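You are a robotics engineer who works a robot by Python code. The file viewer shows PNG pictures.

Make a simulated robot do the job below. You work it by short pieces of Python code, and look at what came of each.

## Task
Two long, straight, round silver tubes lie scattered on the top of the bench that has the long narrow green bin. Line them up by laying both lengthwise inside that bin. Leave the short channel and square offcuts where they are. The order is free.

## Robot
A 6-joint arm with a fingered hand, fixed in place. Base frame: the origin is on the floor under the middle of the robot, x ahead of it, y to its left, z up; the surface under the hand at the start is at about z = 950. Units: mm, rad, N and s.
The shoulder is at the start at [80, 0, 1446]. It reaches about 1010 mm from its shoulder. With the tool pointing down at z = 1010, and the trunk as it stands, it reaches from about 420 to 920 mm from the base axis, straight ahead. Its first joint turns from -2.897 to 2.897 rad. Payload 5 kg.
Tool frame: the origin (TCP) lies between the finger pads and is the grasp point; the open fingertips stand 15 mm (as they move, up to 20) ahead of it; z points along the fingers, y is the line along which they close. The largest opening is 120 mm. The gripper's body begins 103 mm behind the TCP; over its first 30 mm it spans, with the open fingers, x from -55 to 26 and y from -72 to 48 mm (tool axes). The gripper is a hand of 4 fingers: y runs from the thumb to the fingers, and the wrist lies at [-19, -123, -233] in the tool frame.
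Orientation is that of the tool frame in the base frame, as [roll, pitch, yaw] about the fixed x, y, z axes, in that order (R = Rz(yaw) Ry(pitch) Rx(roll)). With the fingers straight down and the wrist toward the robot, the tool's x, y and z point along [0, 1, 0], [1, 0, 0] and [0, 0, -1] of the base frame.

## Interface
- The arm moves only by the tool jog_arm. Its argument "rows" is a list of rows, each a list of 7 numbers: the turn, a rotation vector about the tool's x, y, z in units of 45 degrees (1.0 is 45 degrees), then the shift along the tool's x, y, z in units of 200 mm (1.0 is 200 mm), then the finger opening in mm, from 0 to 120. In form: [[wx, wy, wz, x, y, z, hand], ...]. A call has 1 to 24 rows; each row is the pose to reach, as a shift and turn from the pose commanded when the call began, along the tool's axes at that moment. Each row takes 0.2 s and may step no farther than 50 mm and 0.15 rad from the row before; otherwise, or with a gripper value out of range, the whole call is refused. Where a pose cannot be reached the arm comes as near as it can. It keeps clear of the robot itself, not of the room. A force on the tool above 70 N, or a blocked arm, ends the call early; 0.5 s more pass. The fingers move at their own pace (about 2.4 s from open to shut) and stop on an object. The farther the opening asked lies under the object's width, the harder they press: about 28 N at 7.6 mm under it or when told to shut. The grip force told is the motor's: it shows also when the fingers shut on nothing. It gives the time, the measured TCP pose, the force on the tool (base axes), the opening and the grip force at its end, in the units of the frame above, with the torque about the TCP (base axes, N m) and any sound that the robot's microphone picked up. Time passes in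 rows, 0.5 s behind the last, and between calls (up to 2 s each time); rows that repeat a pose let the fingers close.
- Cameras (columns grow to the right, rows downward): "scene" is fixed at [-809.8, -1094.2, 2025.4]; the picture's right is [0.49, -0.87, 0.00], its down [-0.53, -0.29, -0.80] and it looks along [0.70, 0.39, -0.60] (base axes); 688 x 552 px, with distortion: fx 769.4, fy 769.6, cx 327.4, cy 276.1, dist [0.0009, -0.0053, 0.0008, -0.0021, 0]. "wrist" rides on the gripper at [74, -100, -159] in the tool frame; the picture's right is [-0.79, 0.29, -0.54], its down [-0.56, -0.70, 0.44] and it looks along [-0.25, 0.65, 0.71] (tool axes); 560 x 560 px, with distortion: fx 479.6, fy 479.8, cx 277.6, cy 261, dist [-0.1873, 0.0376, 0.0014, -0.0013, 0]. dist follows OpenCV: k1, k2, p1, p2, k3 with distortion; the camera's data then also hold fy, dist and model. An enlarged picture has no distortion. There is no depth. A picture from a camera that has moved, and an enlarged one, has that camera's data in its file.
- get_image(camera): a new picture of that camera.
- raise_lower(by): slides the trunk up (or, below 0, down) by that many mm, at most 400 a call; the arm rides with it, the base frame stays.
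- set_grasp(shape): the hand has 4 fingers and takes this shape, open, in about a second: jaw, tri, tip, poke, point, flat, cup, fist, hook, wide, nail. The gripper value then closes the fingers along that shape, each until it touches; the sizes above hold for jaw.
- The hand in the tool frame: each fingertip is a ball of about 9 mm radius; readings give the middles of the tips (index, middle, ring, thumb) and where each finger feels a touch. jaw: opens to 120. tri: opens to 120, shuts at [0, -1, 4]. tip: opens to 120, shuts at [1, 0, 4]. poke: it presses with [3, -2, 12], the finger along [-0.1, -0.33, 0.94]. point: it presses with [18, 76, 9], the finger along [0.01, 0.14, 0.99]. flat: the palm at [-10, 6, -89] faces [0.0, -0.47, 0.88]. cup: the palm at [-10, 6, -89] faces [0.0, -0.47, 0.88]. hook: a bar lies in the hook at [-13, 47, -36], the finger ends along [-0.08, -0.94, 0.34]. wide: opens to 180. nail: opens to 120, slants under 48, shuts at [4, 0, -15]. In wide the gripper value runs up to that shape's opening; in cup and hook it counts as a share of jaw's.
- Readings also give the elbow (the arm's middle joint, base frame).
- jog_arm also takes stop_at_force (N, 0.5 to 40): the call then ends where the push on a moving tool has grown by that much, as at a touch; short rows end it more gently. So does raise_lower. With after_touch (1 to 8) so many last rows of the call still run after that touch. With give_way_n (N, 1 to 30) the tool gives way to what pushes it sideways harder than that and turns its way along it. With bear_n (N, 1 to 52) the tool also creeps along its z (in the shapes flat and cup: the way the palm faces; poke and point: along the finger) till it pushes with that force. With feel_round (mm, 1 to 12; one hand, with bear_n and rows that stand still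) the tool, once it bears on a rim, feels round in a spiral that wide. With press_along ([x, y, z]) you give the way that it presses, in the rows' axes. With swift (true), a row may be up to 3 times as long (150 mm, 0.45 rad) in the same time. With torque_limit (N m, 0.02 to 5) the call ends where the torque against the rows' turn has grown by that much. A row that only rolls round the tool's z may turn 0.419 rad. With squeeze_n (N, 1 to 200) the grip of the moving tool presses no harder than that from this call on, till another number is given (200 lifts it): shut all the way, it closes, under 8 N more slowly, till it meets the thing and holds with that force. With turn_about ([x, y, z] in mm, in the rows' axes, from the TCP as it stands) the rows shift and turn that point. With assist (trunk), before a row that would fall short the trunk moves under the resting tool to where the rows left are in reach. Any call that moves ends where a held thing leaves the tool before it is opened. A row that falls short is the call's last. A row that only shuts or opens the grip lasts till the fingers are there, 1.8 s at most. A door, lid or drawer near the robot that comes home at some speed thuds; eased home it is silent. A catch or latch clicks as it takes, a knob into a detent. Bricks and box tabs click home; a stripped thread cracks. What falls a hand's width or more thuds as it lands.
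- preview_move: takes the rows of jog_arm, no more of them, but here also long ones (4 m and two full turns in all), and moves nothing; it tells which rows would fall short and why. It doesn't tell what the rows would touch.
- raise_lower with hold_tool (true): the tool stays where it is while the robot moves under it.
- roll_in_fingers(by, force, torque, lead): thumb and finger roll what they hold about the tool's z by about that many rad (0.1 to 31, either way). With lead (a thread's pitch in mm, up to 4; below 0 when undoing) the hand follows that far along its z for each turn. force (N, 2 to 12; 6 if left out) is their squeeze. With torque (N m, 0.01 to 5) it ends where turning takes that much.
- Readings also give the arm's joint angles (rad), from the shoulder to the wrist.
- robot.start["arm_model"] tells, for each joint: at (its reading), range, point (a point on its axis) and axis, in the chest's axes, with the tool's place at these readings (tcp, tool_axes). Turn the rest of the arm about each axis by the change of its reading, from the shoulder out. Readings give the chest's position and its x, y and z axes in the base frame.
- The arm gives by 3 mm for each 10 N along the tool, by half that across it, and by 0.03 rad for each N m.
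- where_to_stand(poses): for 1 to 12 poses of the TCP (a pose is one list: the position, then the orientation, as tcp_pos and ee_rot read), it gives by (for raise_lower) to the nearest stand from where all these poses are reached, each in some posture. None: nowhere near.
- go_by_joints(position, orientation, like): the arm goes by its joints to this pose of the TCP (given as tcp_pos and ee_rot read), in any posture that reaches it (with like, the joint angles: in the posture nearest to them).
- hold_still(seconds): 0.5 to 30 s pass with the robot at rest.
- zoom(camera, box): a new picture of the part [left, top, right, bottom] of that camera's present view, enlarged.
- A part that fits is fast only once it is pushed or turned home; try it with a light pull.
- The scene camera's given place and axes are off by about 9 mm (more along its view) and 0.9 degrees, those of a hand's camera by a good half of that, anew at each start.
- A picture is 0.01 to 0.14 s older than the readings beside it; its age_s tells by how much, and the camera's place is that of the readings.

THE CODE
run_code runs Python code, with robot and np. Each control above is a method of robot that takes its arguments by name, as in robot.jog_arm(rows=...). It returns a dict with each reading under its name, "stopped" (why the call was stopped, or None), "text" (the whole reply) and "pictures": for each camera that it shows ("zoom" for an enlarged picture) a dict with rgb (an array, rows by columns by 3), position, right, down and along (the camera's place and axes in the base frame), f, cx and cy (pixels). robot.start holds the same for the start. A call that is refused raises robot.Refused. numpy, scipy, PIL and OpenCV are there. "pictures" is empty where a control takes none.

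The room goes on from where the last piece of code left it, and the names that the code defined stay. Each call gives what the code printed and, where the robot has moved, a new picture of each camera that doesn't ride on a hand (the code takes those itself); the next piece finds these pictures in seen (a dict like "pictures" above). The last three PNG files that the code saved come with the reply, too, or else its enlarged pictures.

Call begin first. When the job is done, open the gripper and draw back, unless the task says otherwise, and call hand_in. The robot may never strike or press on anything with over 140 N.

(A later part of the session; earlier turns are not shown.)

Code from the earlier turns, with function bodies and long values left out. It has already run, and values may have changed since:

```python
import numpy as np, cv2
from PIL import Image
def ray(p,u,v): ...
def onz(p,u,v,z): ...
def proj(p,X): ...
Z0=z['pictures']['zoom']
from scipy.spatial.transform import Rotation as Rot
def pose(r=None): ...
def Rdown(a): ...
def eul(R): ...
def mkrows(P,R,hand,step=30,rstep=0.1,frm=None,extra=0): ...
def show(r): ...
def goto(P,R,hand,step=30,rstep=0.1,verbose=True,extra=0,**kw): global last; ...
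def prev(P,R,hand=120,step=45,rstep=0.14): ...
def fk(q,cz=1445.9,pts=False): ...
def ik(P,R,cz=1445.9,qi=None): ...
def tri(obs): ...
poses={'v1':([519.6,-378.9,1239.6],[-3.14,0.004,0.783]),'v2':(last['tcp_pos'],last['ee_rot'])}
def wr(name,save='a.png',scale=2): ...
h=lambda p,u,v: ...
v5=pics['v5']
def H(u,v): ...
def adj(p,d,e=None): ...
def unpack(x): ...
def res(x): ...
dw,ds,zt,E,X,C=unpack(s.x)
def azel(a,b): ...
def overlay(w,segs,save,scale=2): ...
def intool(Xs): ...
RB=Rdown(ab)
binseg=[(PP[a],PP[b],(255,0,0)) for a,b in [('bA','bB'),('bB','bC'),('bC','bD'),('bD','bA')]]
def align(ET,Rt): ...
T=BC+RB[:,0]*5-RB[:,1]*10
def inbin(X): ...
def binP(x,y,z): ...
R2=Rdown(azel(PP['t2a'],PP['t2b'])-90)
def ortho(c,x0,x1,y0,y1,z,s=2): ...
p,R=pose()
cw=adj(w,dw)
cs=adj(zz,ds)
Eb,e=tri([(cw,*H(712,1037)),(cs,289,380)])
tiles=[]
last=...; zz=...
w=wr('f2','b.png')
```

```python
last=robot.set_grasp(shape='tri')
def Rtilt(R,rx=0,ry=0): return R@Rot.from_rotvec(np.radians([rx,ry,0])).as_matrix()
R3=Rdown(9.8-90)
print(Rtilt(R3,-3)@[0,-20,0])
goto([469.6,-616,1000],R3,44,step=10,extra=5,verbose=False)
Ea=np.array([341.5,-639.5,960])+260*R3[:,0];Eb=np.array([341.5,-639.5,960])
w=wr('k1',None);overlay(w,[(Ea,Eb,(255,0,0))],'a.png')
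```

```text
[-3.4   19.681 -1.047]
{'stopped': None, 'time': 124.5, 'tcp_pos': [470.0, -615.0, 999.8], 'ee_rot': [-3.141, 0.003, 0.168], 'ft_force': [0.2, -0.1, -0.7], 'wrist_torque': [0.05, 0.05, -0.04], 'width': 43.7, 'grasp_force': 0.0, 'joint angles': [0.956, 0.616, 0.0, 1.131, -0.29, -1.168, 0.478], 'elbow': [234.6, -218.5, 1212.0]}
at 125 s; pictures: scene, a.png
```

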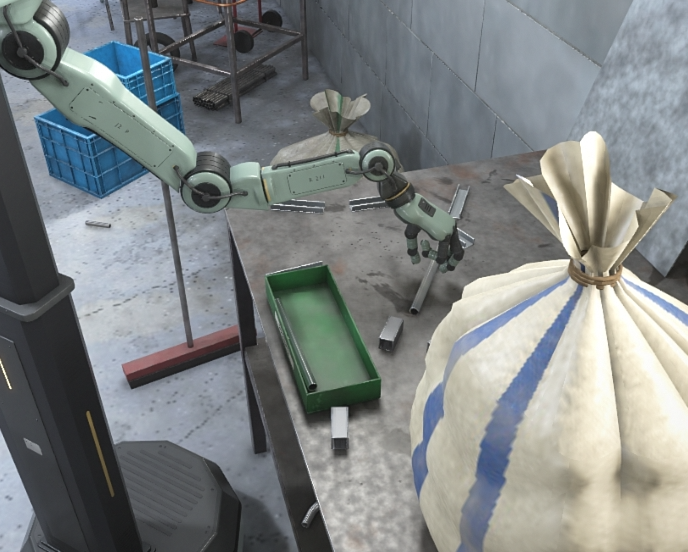

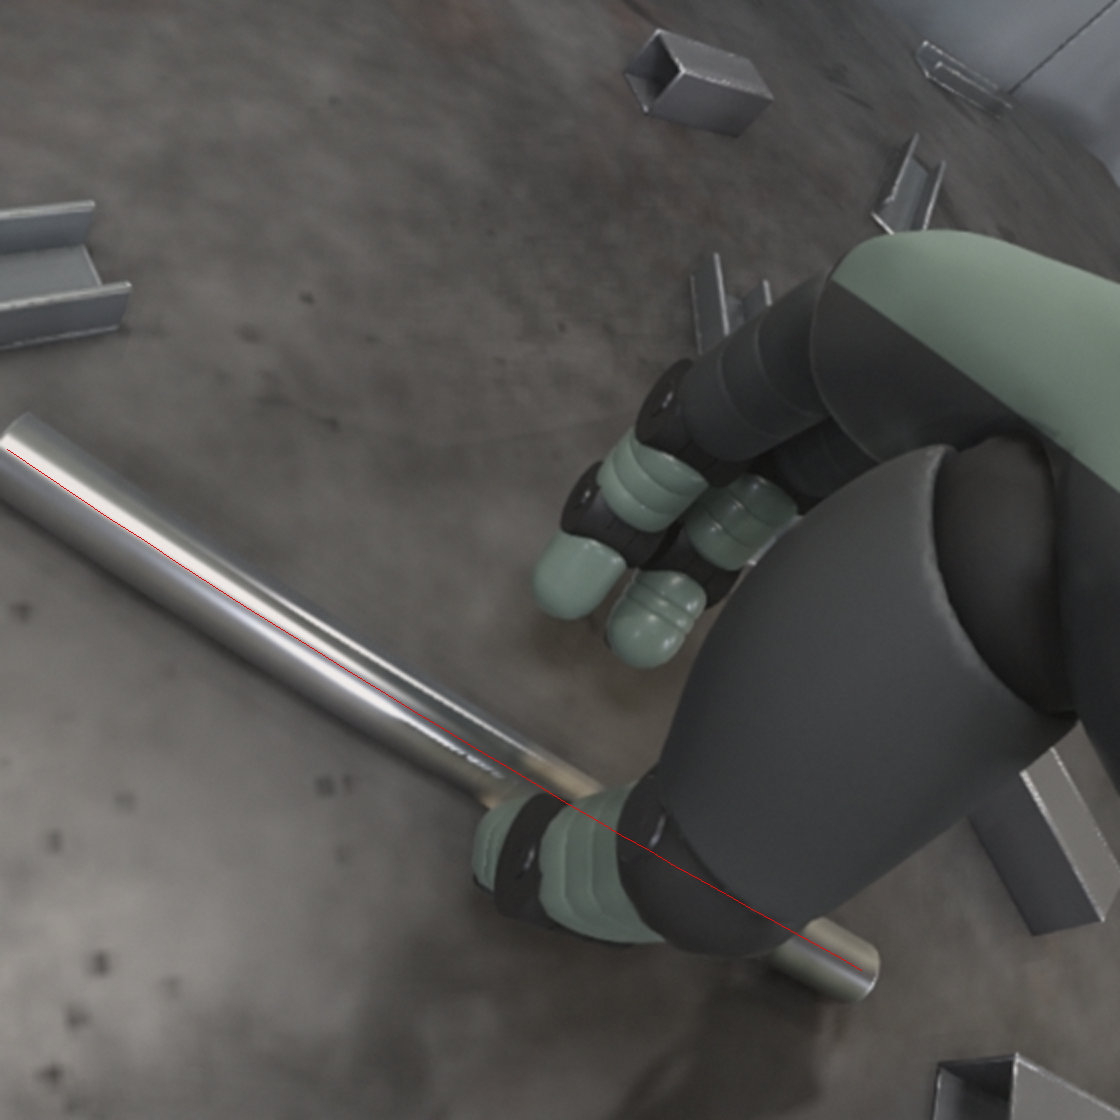

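```python
R3t=Rtilt(R3,-3)
G=np.array([469.8,-615.5,0])
goto(G+[0,0,976],R3t,36,step=6,verbose=False)
goto(G+[0,0,960],R3t,36,step=1.5,stop_at_force=3)
last=robot.jog_arm(rows=[[0,0,0,0,0,0,0]]*10,squeeze_n=10,bear_n=4);print(last['text'])
w=wr('k2','a.png')
zz=robot.zoom(camera='scene',box=[375,225,495,325])['pictures']['zoom'];Image.fromarray(zz['rgb']).save('b.png')
```

```text
{'stopped': None, 'time': 125.8, 'tcp_pos': [470.9, -616.5, 975.1], 'ee_rot': [3.088, -0.005, 0.179], 'ft_force': [-0.1, 0.5, -0.4], 'wrist_torque': [0.0, -0.04, 0.01], 'width': 35.3, 'grasp_force': 0.1, 'joint angles': [0.953, 0.578, 0.0, 1.108, -0.318, -1.056, 0.51], 'elbow': [229.3, -208.2, 1201.2]}
time: 128.1
tcp_pos: [470.0, -615.3, 967.3]
ee_rot: [3.088, -0.005, 0.169]
ft_force: [0.6, -0.2, 1.3]
wrist_torque: [0.02, 0.0, 0.0]
width: 35.4
grasp_force: 0.1
shape: tri
fingertips: [[11.4, 27.4, 4.5], [-11.1, 26.8, 5.3], [-33.2, -8.1, -65.1], [0.0, -27.8, 2.4]]
touch: [-, -, -, [5.2, -31.8, 14.7]]
joint angles: [0.951, 0.576, 0.0, 1.086, -0.326, -1.038, 0.529]
elbow: [227.5, -204.6, 1200.7]
joints allow a turn about the tool's z of: [0.873, -1.396]
trunk travel left (down, up): [-800.0, 40.0]
chest position: [0.1, -0.4, 1520.2]
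chest axes: [[1.0, 0.0, 0.0], [0.0, 1.0, 0.0001], [0.0, -0.0001, 1.0]]
stopped in row 9: the force on the tool changed by as much as was asked; the commanded pose now lies on the row's line, as far along as the tool got
time: 131.6
tcp_pos: [468.9, -614.6, 966.6]
ee_rot: [3.089, 0.002, 0.17]
ft_force: [0.5, 0.5, 4.6]
mean force: [-0.46, 0.53, 3.81]
wrist_torque: [0.08, -0.01, 0.0]
width: 15.0
grasp_force: 10.1
shape: tri
fingertips: [[11.3, 14.6, 5.3], [-11.2, 15.7, 4.6], [-32.8, -4.4, -78.6], [0.5, -17.8, 3.1]]
touch: [[10.6, 7.6, 4.1], [-11.2, 8.2, 4.0], -, [0.9, -13.7, 6.0]]
joint angles: [0.948, 0.581, 0.0, 1.077, -0.337, -1.035, 0.532]
elbow: [229.1, -209.1, 1200.7]
joints allow a turn about the tool's z of: [0.873, -1.396]
trunk travel left (down, up): [-800.0, 40.0]
chest position: [-0.2, -0.0, 1520.2]
chest axes: [[1.0, 0.0, 0.0003], [0.0, 1.0, -0.0002], [-0.0003, 0.0002, 1.0]]
at 132 s; pictures: scene, a.png, b.png
```

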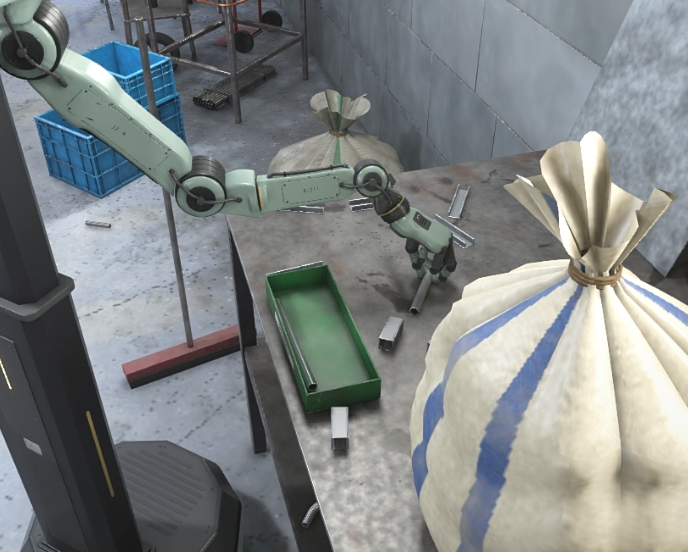

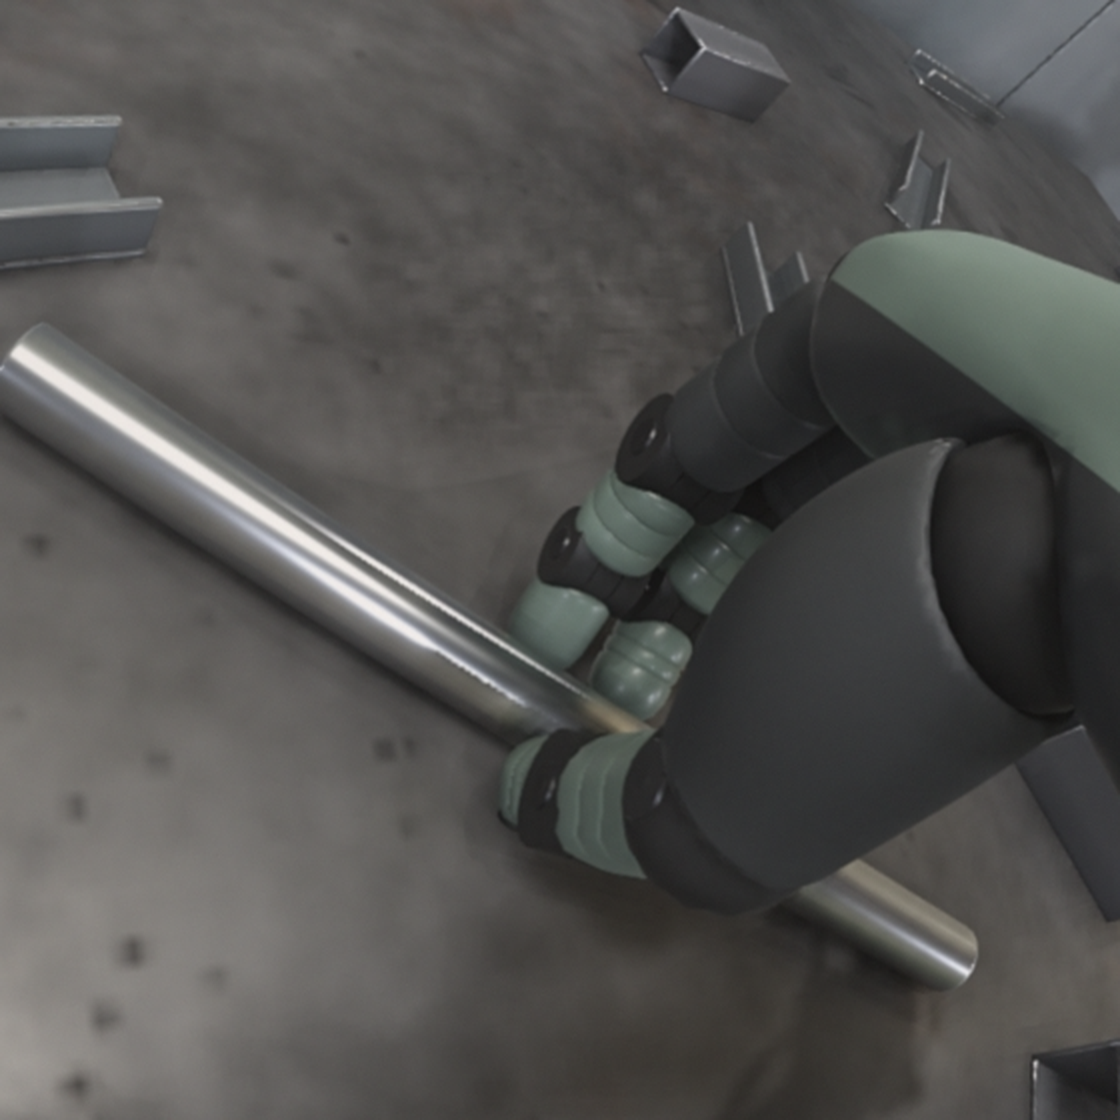

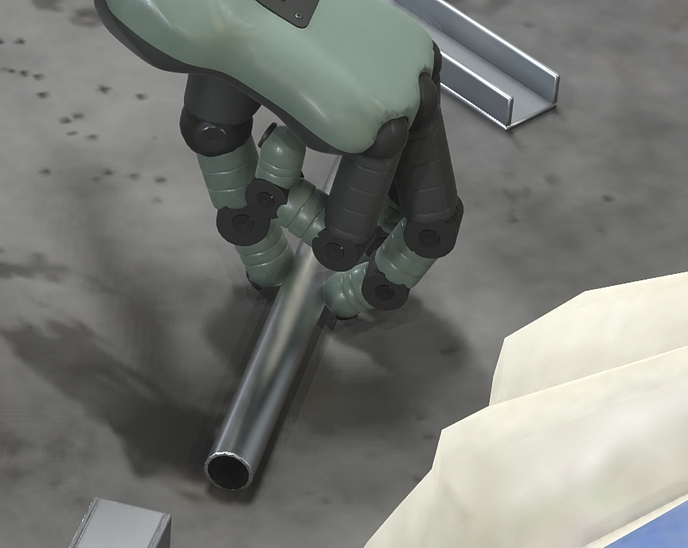

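```python
def touch(r): 
    return [l for l in r['text'].split('\n') if l.startswith(('touch','width','grasp_force','fingertips','mean force','stopped'))]
p,R=pose()
goto(p+[0,0,11],R,0,step=2,verbose=False);print(touch(last))
wa=wr('k3',None)
for i in range(3):
    last=robot.hold_still(seconds=4);print(touch(last))
w=wr('k4',None)
Image.fromarray(np.hstack([wa['rgb'],w['rgb'],cv2.absdiff(wa['rgb'],w['rgb'])*3])).save('a.png')
zz=robot.zoom(camera='scene',box=[375,225,495,325])['pictures']['zoom'];Image.fromarray(zz['rgb']).save('b.png')
```

```text
{'stopped': None, 'time': 133.1, 'tcp_pos': [469.2, -615.9, 974.3], 'ee_rot': [3.086, 0.002, 0.169], 'ft_force': [0.1, -1.2, -2.4], 'wrist_torque': [0.02, 0.01, -0.01], 'width': 14.4, 'grasp_force': 10.0, 'joint angles': [0.948, 0.578, 0.0, 1.105, -0.333, -1.059, 0.524], 'elbow': [229.3, -205.5, 1202.3]}
['width: 14.4', 'grasp_force: 10.0', 'fingertips: [[11.3, 14.6, 5.3], [-11.3, 14.8, 6.0], [-32.8, -4.4, -78.6], [1.4, -19.4, 3.1]]', 'touch: [[10.9, 7.0, 3.6], [-11.1, 8.2, 3.9], -, [0.4, -10.6, 3.6]]']
['mean force: [0.0, -0.01, -1.57]', 'width: 14.4', 'grasp_force: 10.3', 'fingertips: [[11.3, 14.6, 5.3], [-11.3, 14.8, 6.0], [-32.8, -4.4, -78.6], [1.4, -19.4, 3.1]]', 'touch: [[11.4, 7.7, 4.1], [-11.7, 7.9, 3.6], -, [-0.2, -10.5, 3.6]]']
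['mean force: [-0.01, 0.01, -1.61]', 'width: 14.4', 'grasp_force: 10.0', 'fingertips: [[11.3, 14.6, 5.3], [-11.3, 14.8, 6.0], [-32.8, -4.4, -78.6], [1.4, -19.4, 3.1]]', 'touch: [[10.9, 7.6, 4.1], [-11.2, 8.2, 3.7], -, [0.2, -11.3, 4.2]]']
['mean force: [0.0, 0.11, -1.51]', 'width: 14.4', 'grasp_force: 9.7', 'fingertips: [[11.3, 14.6, 5.3], [-11.3, 14.8, 6.0], [-32.8, -4.4, -78.6], [1.4, -19.4, 3.1]]', 'touch: [[11.8, 8.7, 4.3], [-11.4, 7.2, 3.8], -, [0.2, -10.7, 3.8]]']
at 145 s; pictures: scene, a.png, b.png
```

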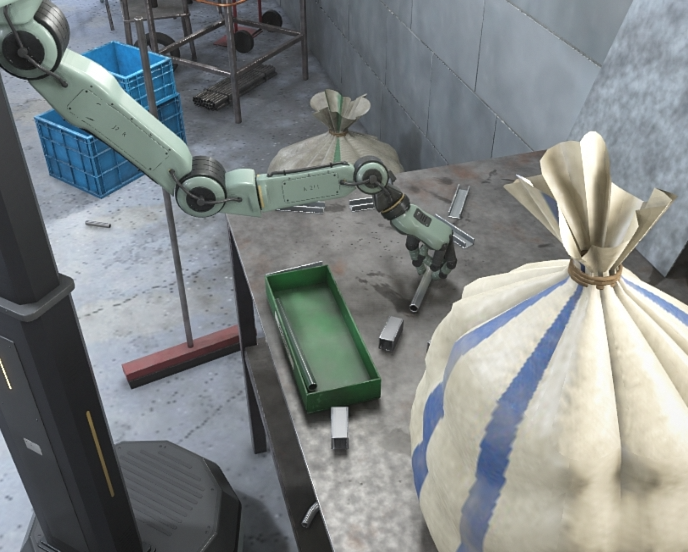

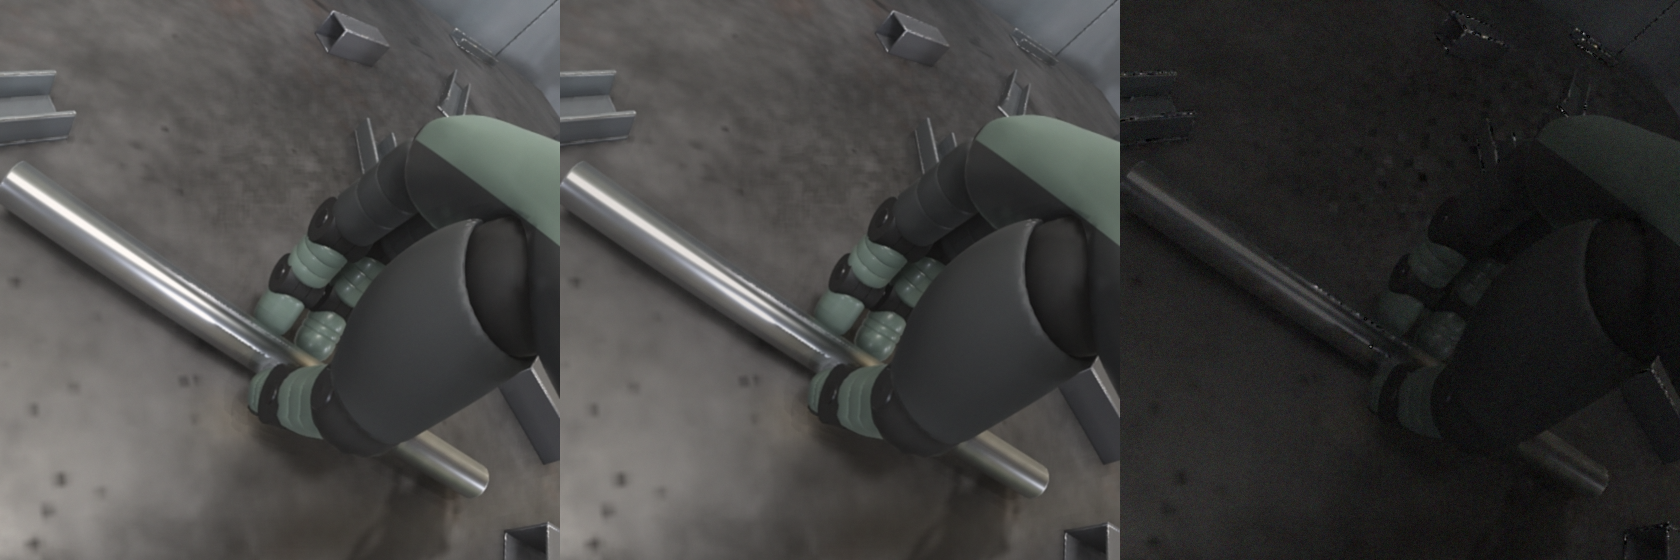

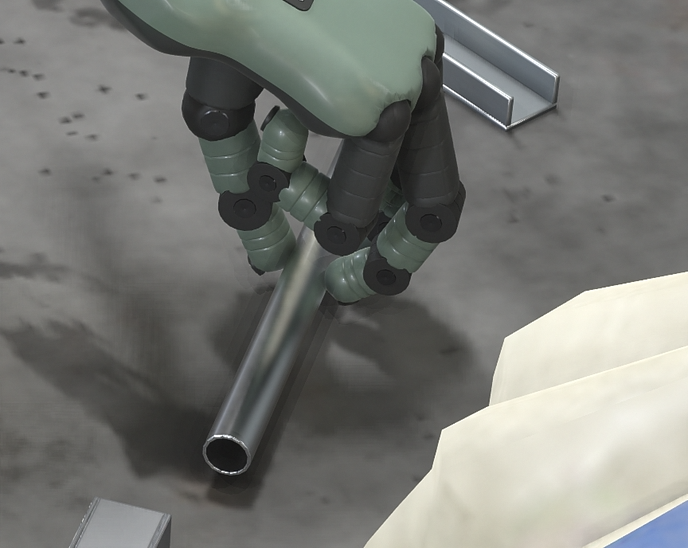

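```python
p,R=pose()
goto([440,-580,995],Rtilt(Rdown(-65),-3),0,step=6,rstep=0.025,verbose=False);print(touch(last))
assert last['stopped'] is None and last['width']>12
goto([380,-555,1030],Rtilt(Rdown(-55),-2),0,step=6,rstep=0.025,verbose=False);print(touch(last))
assert last['stopped'] is None and last['width']>12
w=wr('k5',None)
Image.fromarray(np.hstack([wa['rgb'],w['rgb']])).save('a.png')
```

```text
{'stopped': None, 'time': 147.7, 'tcp_pos': [441.0, -579.5, 995.5], 'ee_rot': [3.092, -0.001, 0.437], 'ft_force': [0.1, -0.1, -0.5], 'wrist_torque': [-0.02, -0.04, -0.02], 'width': 14.3, 'grasp_force': 9.2, 'joint angles': [1.021, 0.443, 0.0, 1.4, -0.079, -1.152, 0.12], 'elbow': [190.2, -177.5, 1168.5]}
['width: 14.3', 'grasp_force: 9.2', 'fingertips: [[10.6, 14.2, 3.5], [-11.2, 15.1, 5.5], [-32.8, -4.4, -78.6], [0.0, -19.5, 4.4]]', 'touch: [[10.8, 8.5, 3.3], [-11.6, 7.3, 5.1], -, [0.2, -11.5, 4.5]]']
{'stopped': None, 'time': 150.8, 'tcp_pos': [379.1, -556.4, 1030.6], 'ee_rot': [3.104, 0.001, 0.61], 'ft_force': [-0.3, 0.2, -2.2], 'wrist_torque': [0.02, -0.03, 0.01], 'width': 15.1, 'grasp_force': 10.2, 'joint angles': [1.145, 0.356, 0.0, 1.644, 0.117, -1.326, -0.173], 'elbow': [151.4, -160.7, 1154.0]}
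['width: 15.1', 'grasp_force: 10.2', 'fingertips: [[11.7, 15.1, 5.8], [-11.2, 15.1, 5.5], [-32.8, -4.4, -78.6], [0.6, -18.2, 3.2]]', 'touch: [[11.1, 7.7, 4.2], [-10.5, 8.3, 4.3], -, [0.7, -11.7, 4.2]]']
at 151 s; pictures: scene, a.png
```

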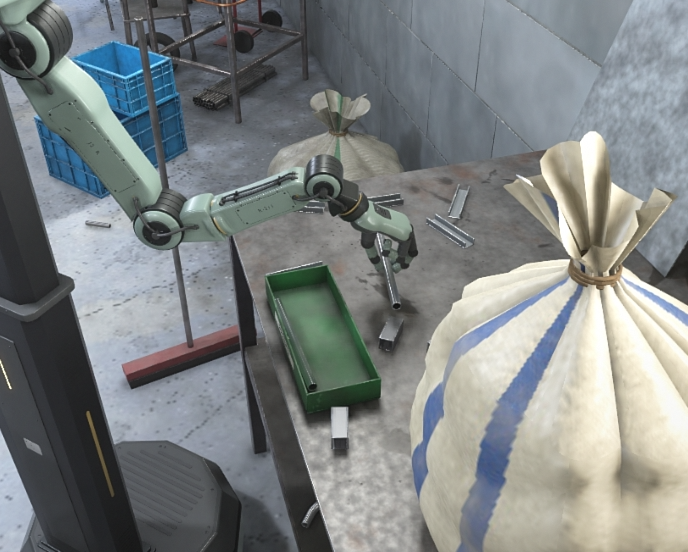

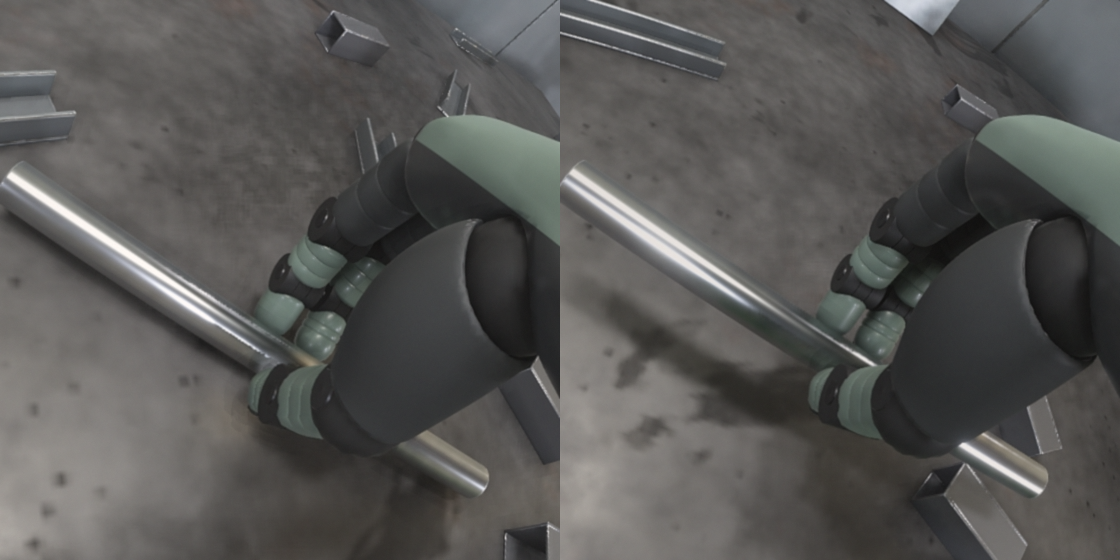

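```python
RP2=Rtilt(RB,2)
goto(binP(0,-4,1030),RP2,0,step=9.5,rstep=0.025,verbose=False);print(touch(last))
zz=robot.zoom(camera='scene',box=[230,225,450,445])['pictures']['zoom'];Image.fromarray(zz['rgb']).save('b.png')
w=wr('q1',None);overlay(w,binseg,'a.png')
```

```text
{'stopped': None, 'time': 155.9, 'tcp_pos': [174.0, -500.3, 1029.1], 'ee_rot': [-3.104, -0.003, 0.784], 'ft_force': [-0.2, 0.4, -1.7], 'wrist_torque': [0.04, 0.01, 0.0], 'width': 14.2, 'grasp_force': 9.3, 'joint angles': [1.573, 0.204, 0.0, 1.894, 0.419, -1.637, -0.658], 'elbow': [80.3, -122.1, 1129.2]}
['width: 14.2', 'grasp_force: 9.3', 'fingertips: [[11.7, 15.1, 4.8], [-10.8, 14.5, 4.5], [-32.8, -4.4, -78.6], [1.0, -18.0, 3.8]]', 'touch: [[12.4, 7.6, 4.0], [-11.3, 7.3, 3.5], -, [0.6, -11.4, 4.2]]']
at 156 s; pictures: scene, b.png, a.png
```

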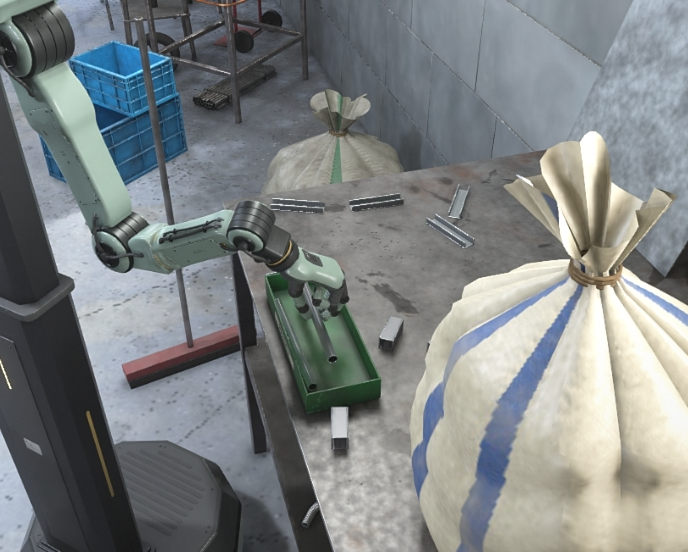

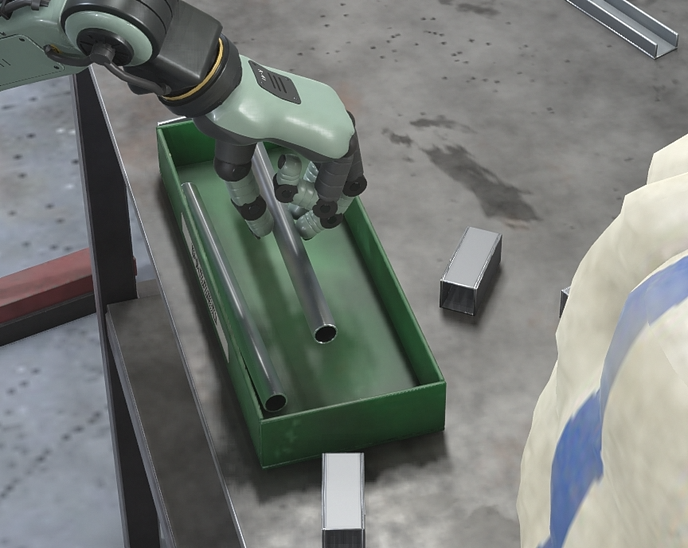

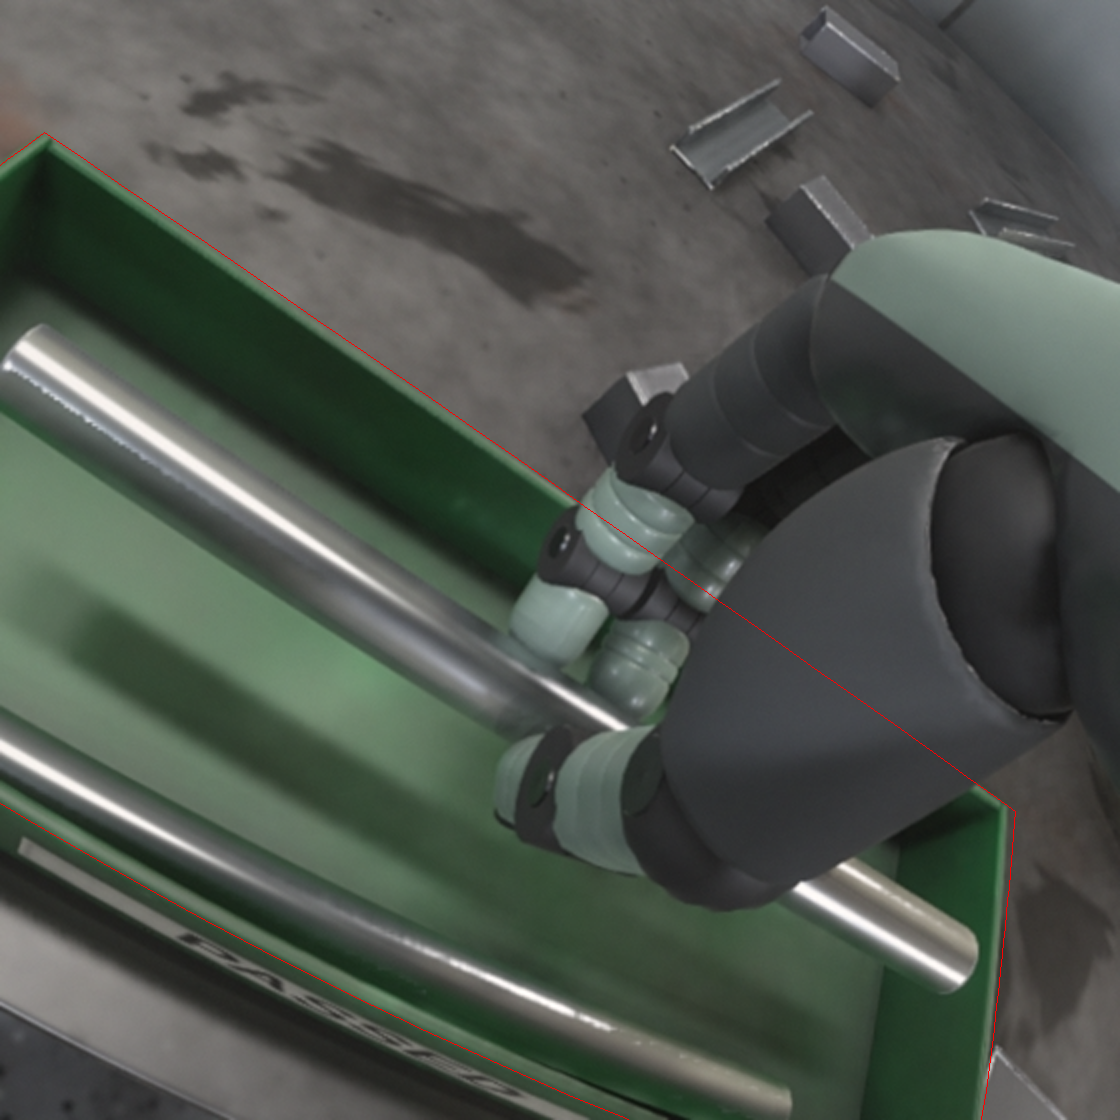

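```python
goto(binP(0,-3.5,982),RP2,0,step=5,stop_at_force=4,verbose=False)
if last['stopped'] is None:
    goto(binP(0,-3.5,964),RP2,0,step=1.5,stop_at_force=2.5)
print(inbin(pose()[0]))
zz=robot.zoom(camera='scene',box=[230,225,450,445])['pictures']['zoom'];Image.fromarray(zz['rgb']).save('b.png')
w=wr('q2',None);overlay(w,binseg,'a.png')
```

```text
{'stopped': None, 'time': 158.3, 'tcp_pos': [175.2, -499.1, 982.5], 'ee_rot': [-3.107, -0.002, 0.792], 'ft_force': [-0.7, 0.0, -1.4], 'wrist_torque': [0.03, -0.03, 0.01], 'width': 14.2, 'grasp_force': 10.0, 'joint angles': [1.571, 0.164, 0.0, 1.799, 0.424, -1.511, -0.721], 'elbow': [80.0, -106.6, 1125.2]}
time: 161.0
tcp_pos: [175.9, -503.1, 971.2]
ee_rot: [-3.108, -0.002, 0.792]
ft_force: [0.1, -0.1, -0.2]
wrist_torque: [-0.01, -0.04, -0.01]
width: 14.3
grasp_force: 10.3
shape: tri
fingertips: [[11.7, 15.1, 4.8], [-10.8, 14.5, 4.5], [-32.8, -4.4, -78.6], [1.0, -18.0, 3.8]]
touch: [[11.8, 8.2, 4.1], [-10.7, 7.2, 4.1], -, [0.7, -10.1, 3.5]]
joint angles: [1.573, 0.162, 0.0, 1.766, 0.426, -1.478, -0.735]
elbow: [82.5, -102.0, 1125.1]
joints allow a turn about the tool's z of: [2.269, -1.222]
trunk travel left (down, up): [-800.0, 40.0]
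chest position: [0.1, -0.4, 1520.2]
chest axes: [[1.0, 0.0, 0.0], [0.0, 1.0, 0.0001], [0.0, -0.0001, 1.0]]
stopped in row 11: the force on the tool changed by as much as was asked; the commanded pose now lies on the row's line, as far along as the tool got
[ -0.501  -1.691 971.2  ]
at 161 s; pictures: scene, b.png, a.png
```

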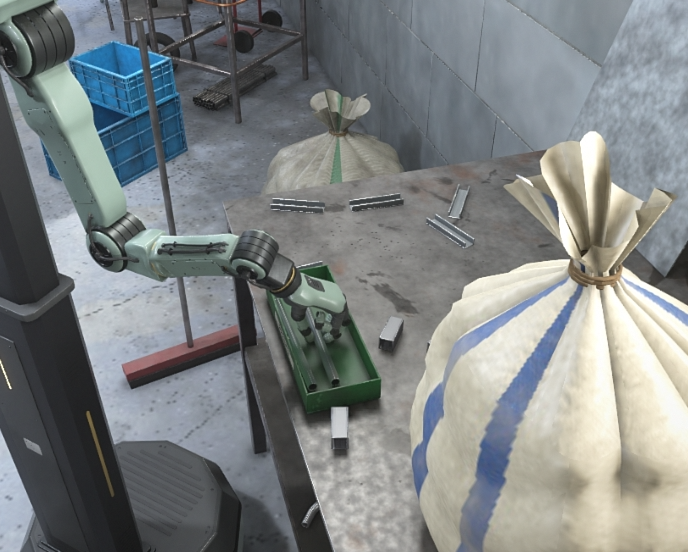

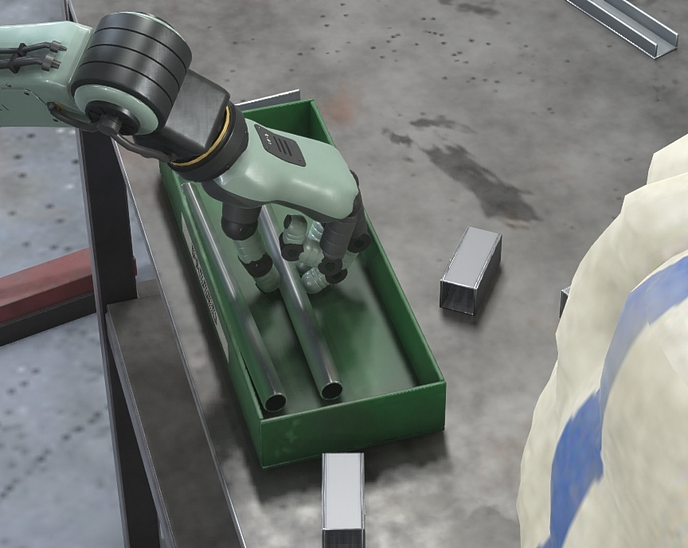

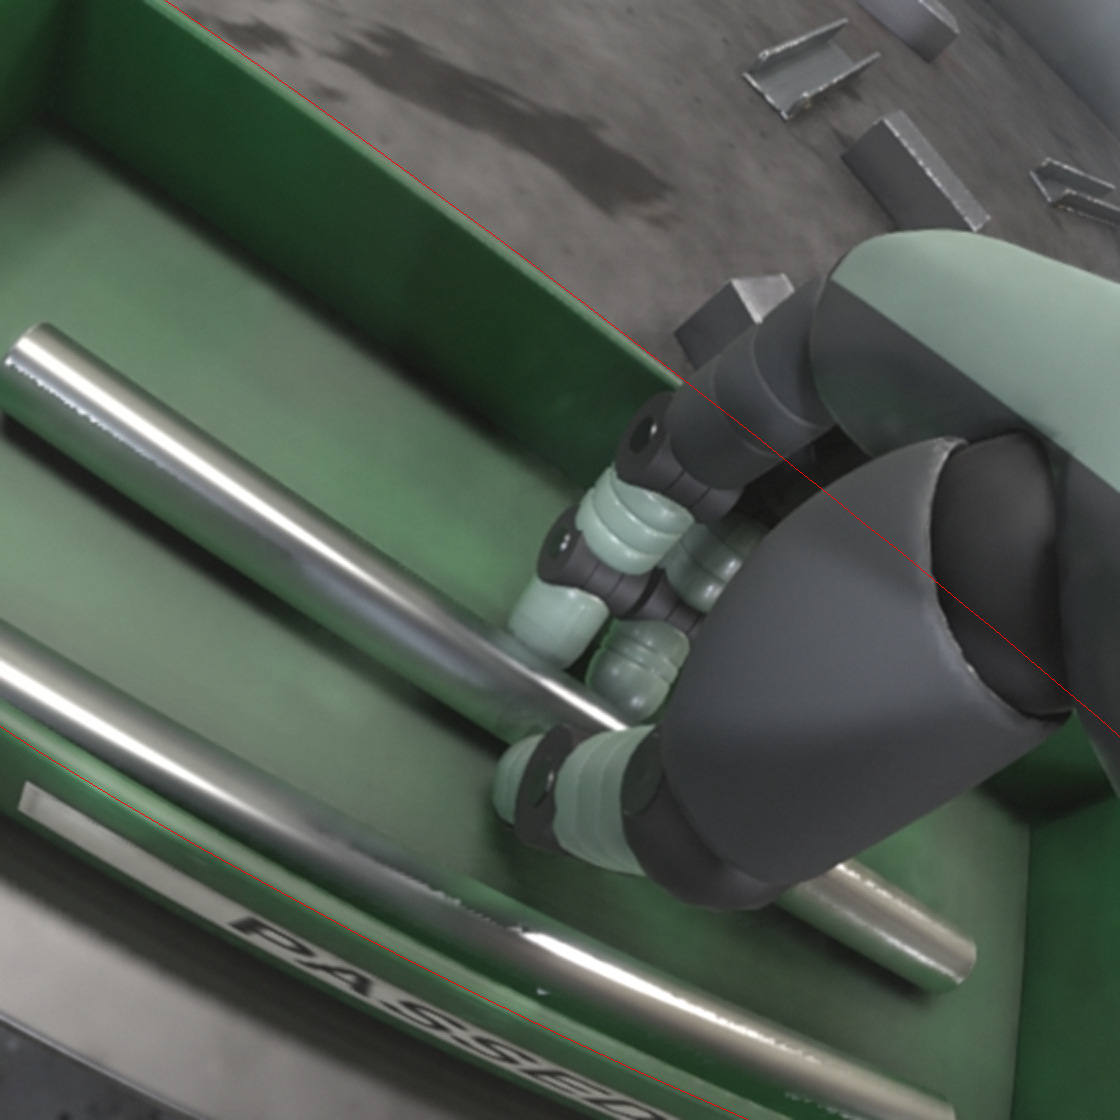

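```python
last=robot.jog_arm(rows=[[0,0,0,0,0,0,o] for o in [12,16,20,24,27,27,27,27]]);print(last['text'])
p,R=pose()
goto(p+[0,0,16],R,27,step=3,stop_at_force=4,verbose=False);print(touch(last))
goto(p+[0,0,90],RB,27,step=12,verbose=False);print(touch(last))
goto([300,-420,1150],Rdown(-60),120,step=20,extra=6,verbose=False)
last=robot.hold_still(seconds=3)
zz=robot.zoom(camera='scene',box=[230,245,450,465])['pictures']['zoom'];Image.fromarray(zz['rgb']).save('b.png')
w=wr('e1',None);overlay(w,binseg,'a.png')
```

```text
time: 163.3
tcp_pos: [175.9, -503.0, 971.2]
ee_rot: [-3.108, -0.002, 0.792]
ft_force: [0.0, 0.2, 0.7]
mean force: [-0.09, 0.01, 0.16]
wrist_torque: [0.01, -0.02, -0.02]
width: 25.0
grasp_force: 0.1
shape: tri
fingertips: [[12.4, 21.6, 5.2], [-10.6, 21.8, 4.7], [-32.9, -8.8, -66.2], [-0.2, -23.0, 4.0]]
joint angles: [1.571, 0.161, 0.0, 1.768, 0.426, -1.478, -0.735]
elbow: [82.5, -102.0, 1125.1]
joints allow a turn about the tool's z of: [2.269, -1.222]
trunk travel left (down, up): [-800.0, 40.0]
chest position: [0.2, -0.5, 1520.2]
chest axes: [[1.0, 0.0, 0.0], [0.0, 1.0, 0.0001], [0.0, -0.0001, 1.0]]
{'stopped': None, 'time': 164.9, 'tcp_pos': [175.4, -502.5, 986.9], 'ee_rot': [-3.108, 0.0, 0.792], 'ft_force': [0.0, 0.6, -0.2], 'wrist_torque': [0.03, -0.01, 0.0], 'width': 25.1, 'grasp_force': 0.1, 'joint angles': [1.573, 0.169, 0.0, 1.803, 0.424, -1.52, -0.716], 'elbow': [80.7, -105.9, 1126.4]}
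['width: 25.1', 'grasp_force: 0.1', 'fingertips: [[12.4, 21.6, 5.2], [-10.6, 21.8, 4.7], [-32.9, -8.8, -66.2], [-0.2, -23.0, 4.0]]']
{'stopped': None, 'time': 166.6, 'tcp_pos': [176.4, -500.8, 1060.7], 'ee_rot': [-3.141, 0.003, 0.785], 'ft_force': [1.0, 0.0, -0.1], 'wrist_torque': [0.01, -0.02, 0.04], 'width': 25.1, 'grasp_force': 0.0, 'joint angles': [1.581, 0.222, 0.0, 1.958, 0.443, -1.681, -0.63], 'elbow': [80.8, -126.3, 1133.7]}
['width: 25.1', 'grasp_force: 0.0', 'fingertips: [[12.4, 21.6, 5.2], [-10.6, 21.8, 4.7], [-32.9, -8.8, -66.2], [-0.2, -23.0, 4.0]]']
{'stopped': None, 'time': 169.7, 'tcp_pos': [300.8, -422.8, 1148.6], 'ee_rot': [3.141, -0.002, 0.522], 'ft_force': [-0.8, -0.3, 0.4], 'wrist_torque': [0.02, -0.02, 0.0], 'width': 112.5, 'grasp_force': 0.0, 'joint angles': [1.157, 0.213, 0.0, 2.3, 0.068, -1.869, -0.065], 'elbow': [133.6, -112.3, 1130.4]}
at 175 s; pictures: scene, b.png, a.png
```

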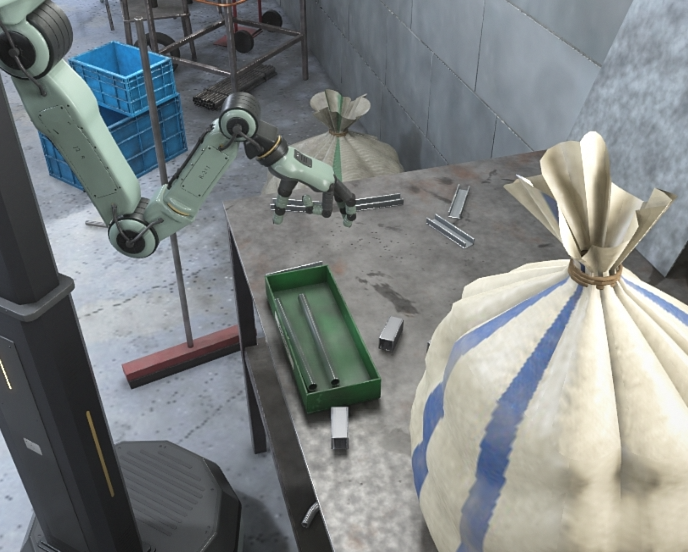

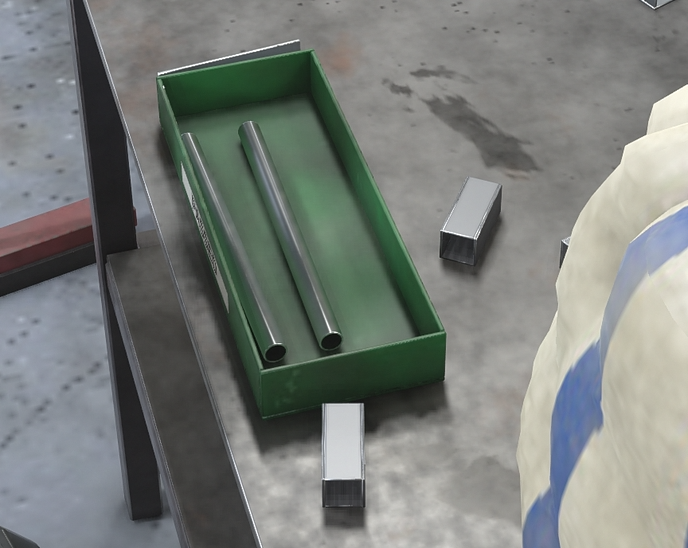

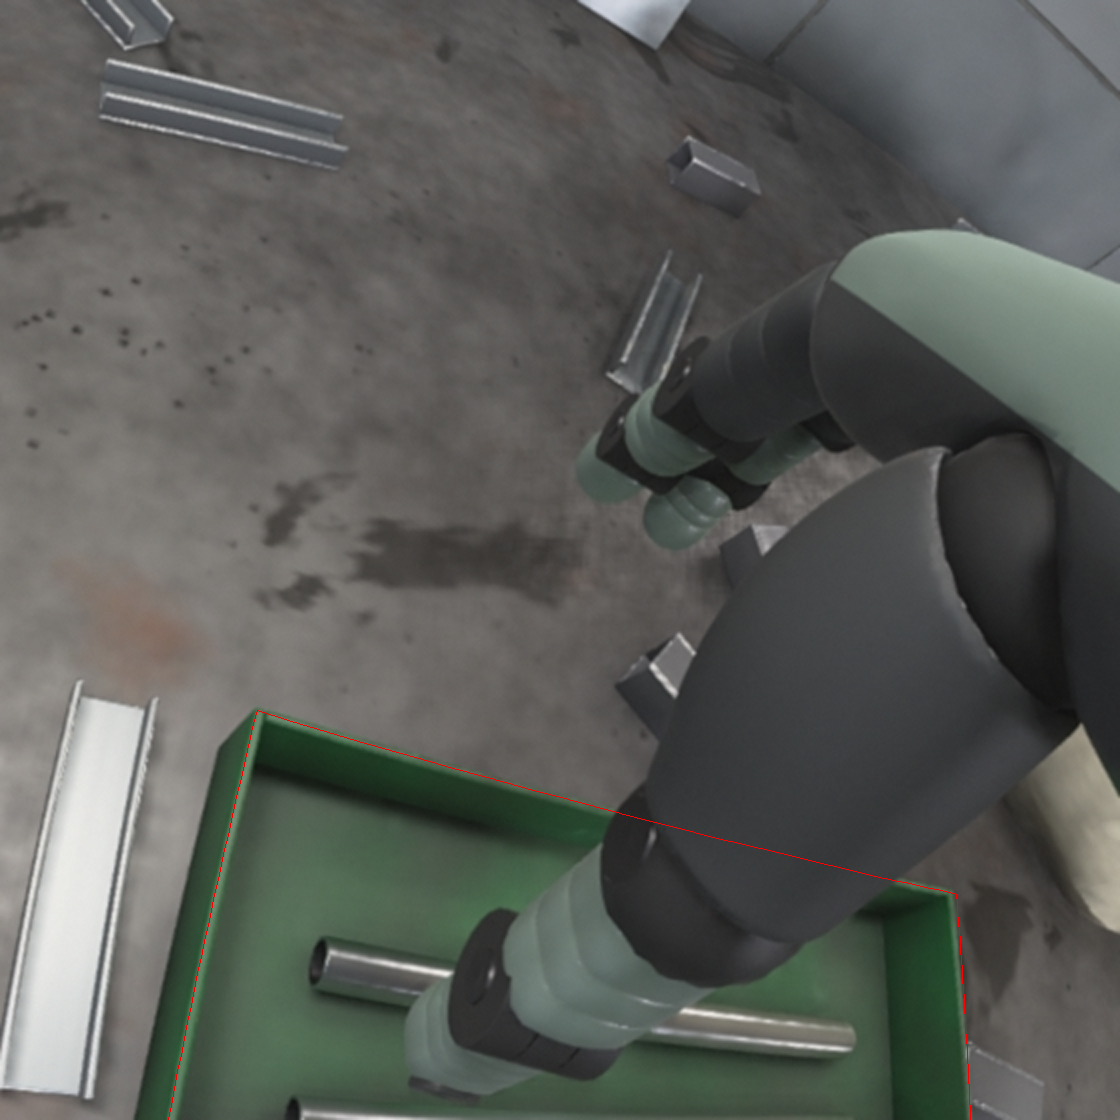

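```python
cs=adj(zz,ds)
for a,b in [((274,353),(189,138)),((331,341),(249,127))]:
    A,B=inbin(onz(cs,*a,966)),inbin(onz(cs,*b,966));print(A,B,np.degrees(np.arctan2(B[1]-A[1],B[0]-A[0])))
last=robot.set_grasp(shape='jaw')
goto(poses['v5'][0],Rot.from_euler('xyz',poses['v5'][1]).as_matrix(),120,step=15,extra=2,verbose=False)
w=wr('e2',None)
Image.fromarray(np.hstack([v5['rgb'],w['rgb']])).save('a.png')
goto([420,-340,1200],Rdown(-40),120,step=20,extra=2,verbose=False)
zz=robot.zoom(camera='scene',box=[240,150,540,460])['pictures']['zoom']
Image.fromarray(np.hstack([Z0['rgb'],zz['rgb']])).save('b.png')
```

```text
[-130.756  -48.307  966.   ] [132.512 -53.922 966.   ] -1.2217227890023663
[-131.057   -4.117  966.   ] [131.935  -1.434 966.   ] 0.5845456353131622
{'stopped': None, 'time': 179.2, 'tcp_pos': [246.3, -437.4, 1141.7], 'ee_rot': [-3.134, 0.001, 0.356], 'ft_force': [0.0, -0.2, 0.7], 'wrist_torque': [0.02, -0.01, 0.0], 'width': 113.9, 'grasp_force': 0.0, 'joint angles': [1.257, 0.187, 0.0, 2.313, 0.023, -1.861, -0.026], 'elbow': [115.3, -108.3, 1126.8]}
{'stopped': None, 'time': 182.5, 'tcp_pos': [421.6, -343.1, 1199.3], 'ee_rot': [3.133, 0.003, 0.869], 'ft_force': [0.1, 0.4, -0.9], 'wrist_torque': [-0.02, -0.01, -0.01], 'width': 113.9, 'grasp_force': 0.1, 'joint angles': [0.867, 0.333, 0.0, 2.323, 0.106, -2.007, -0.087], 'elbow': [186.4, -130.2, 1148.5]}
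at 183 s; pictures: scene, a.png, b.png
```

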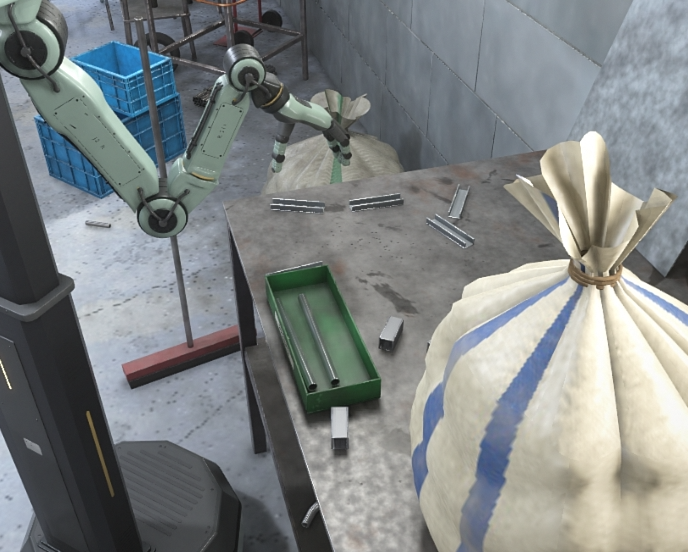

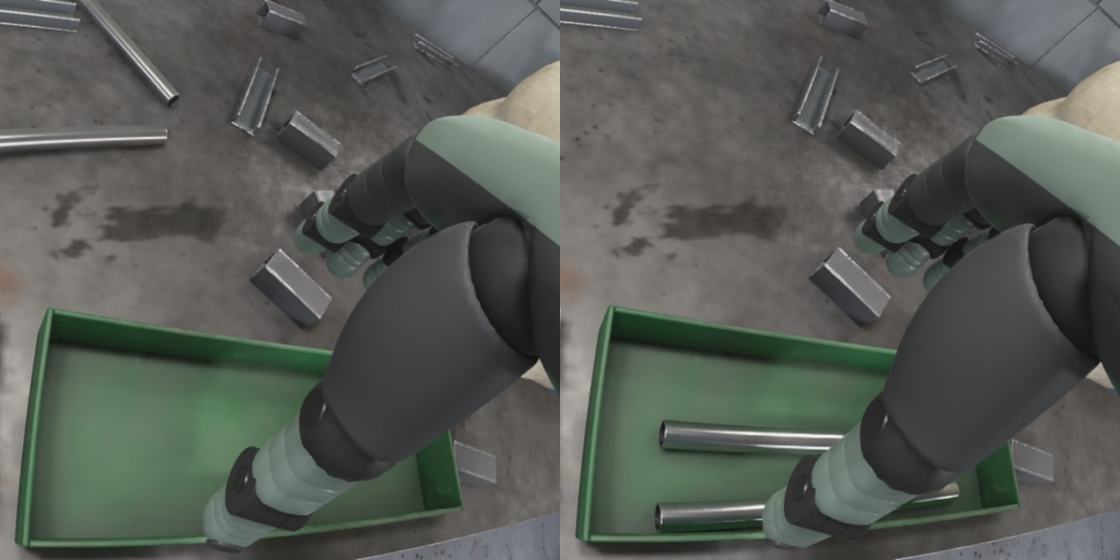

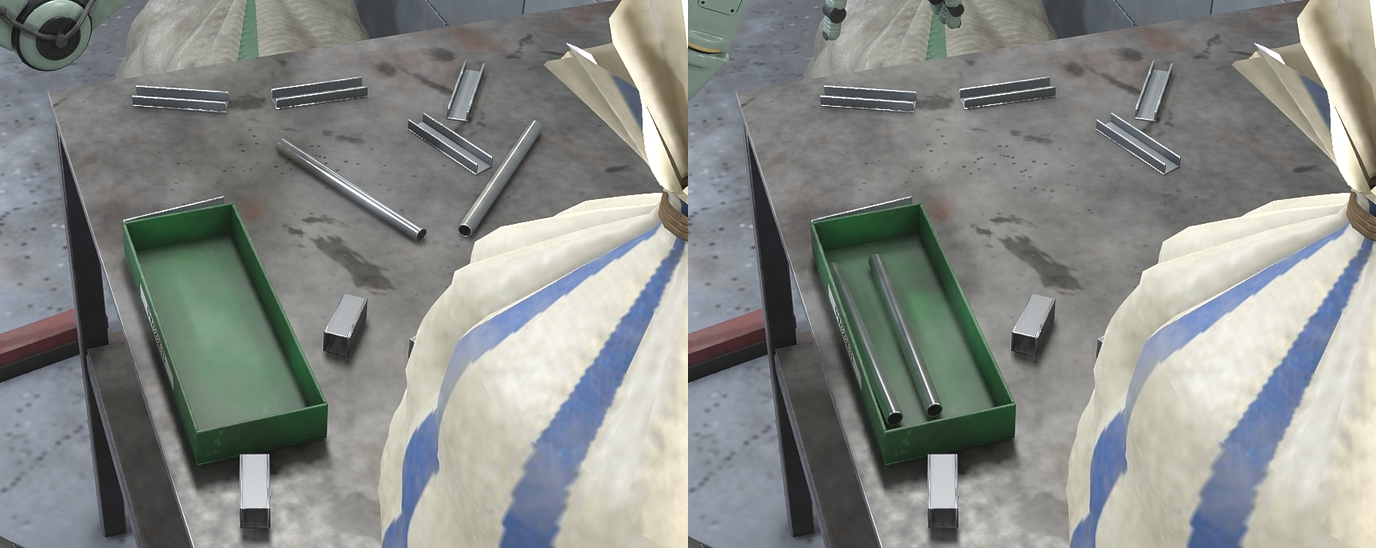

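Request:
hand_in()

```text
Handed in.
```

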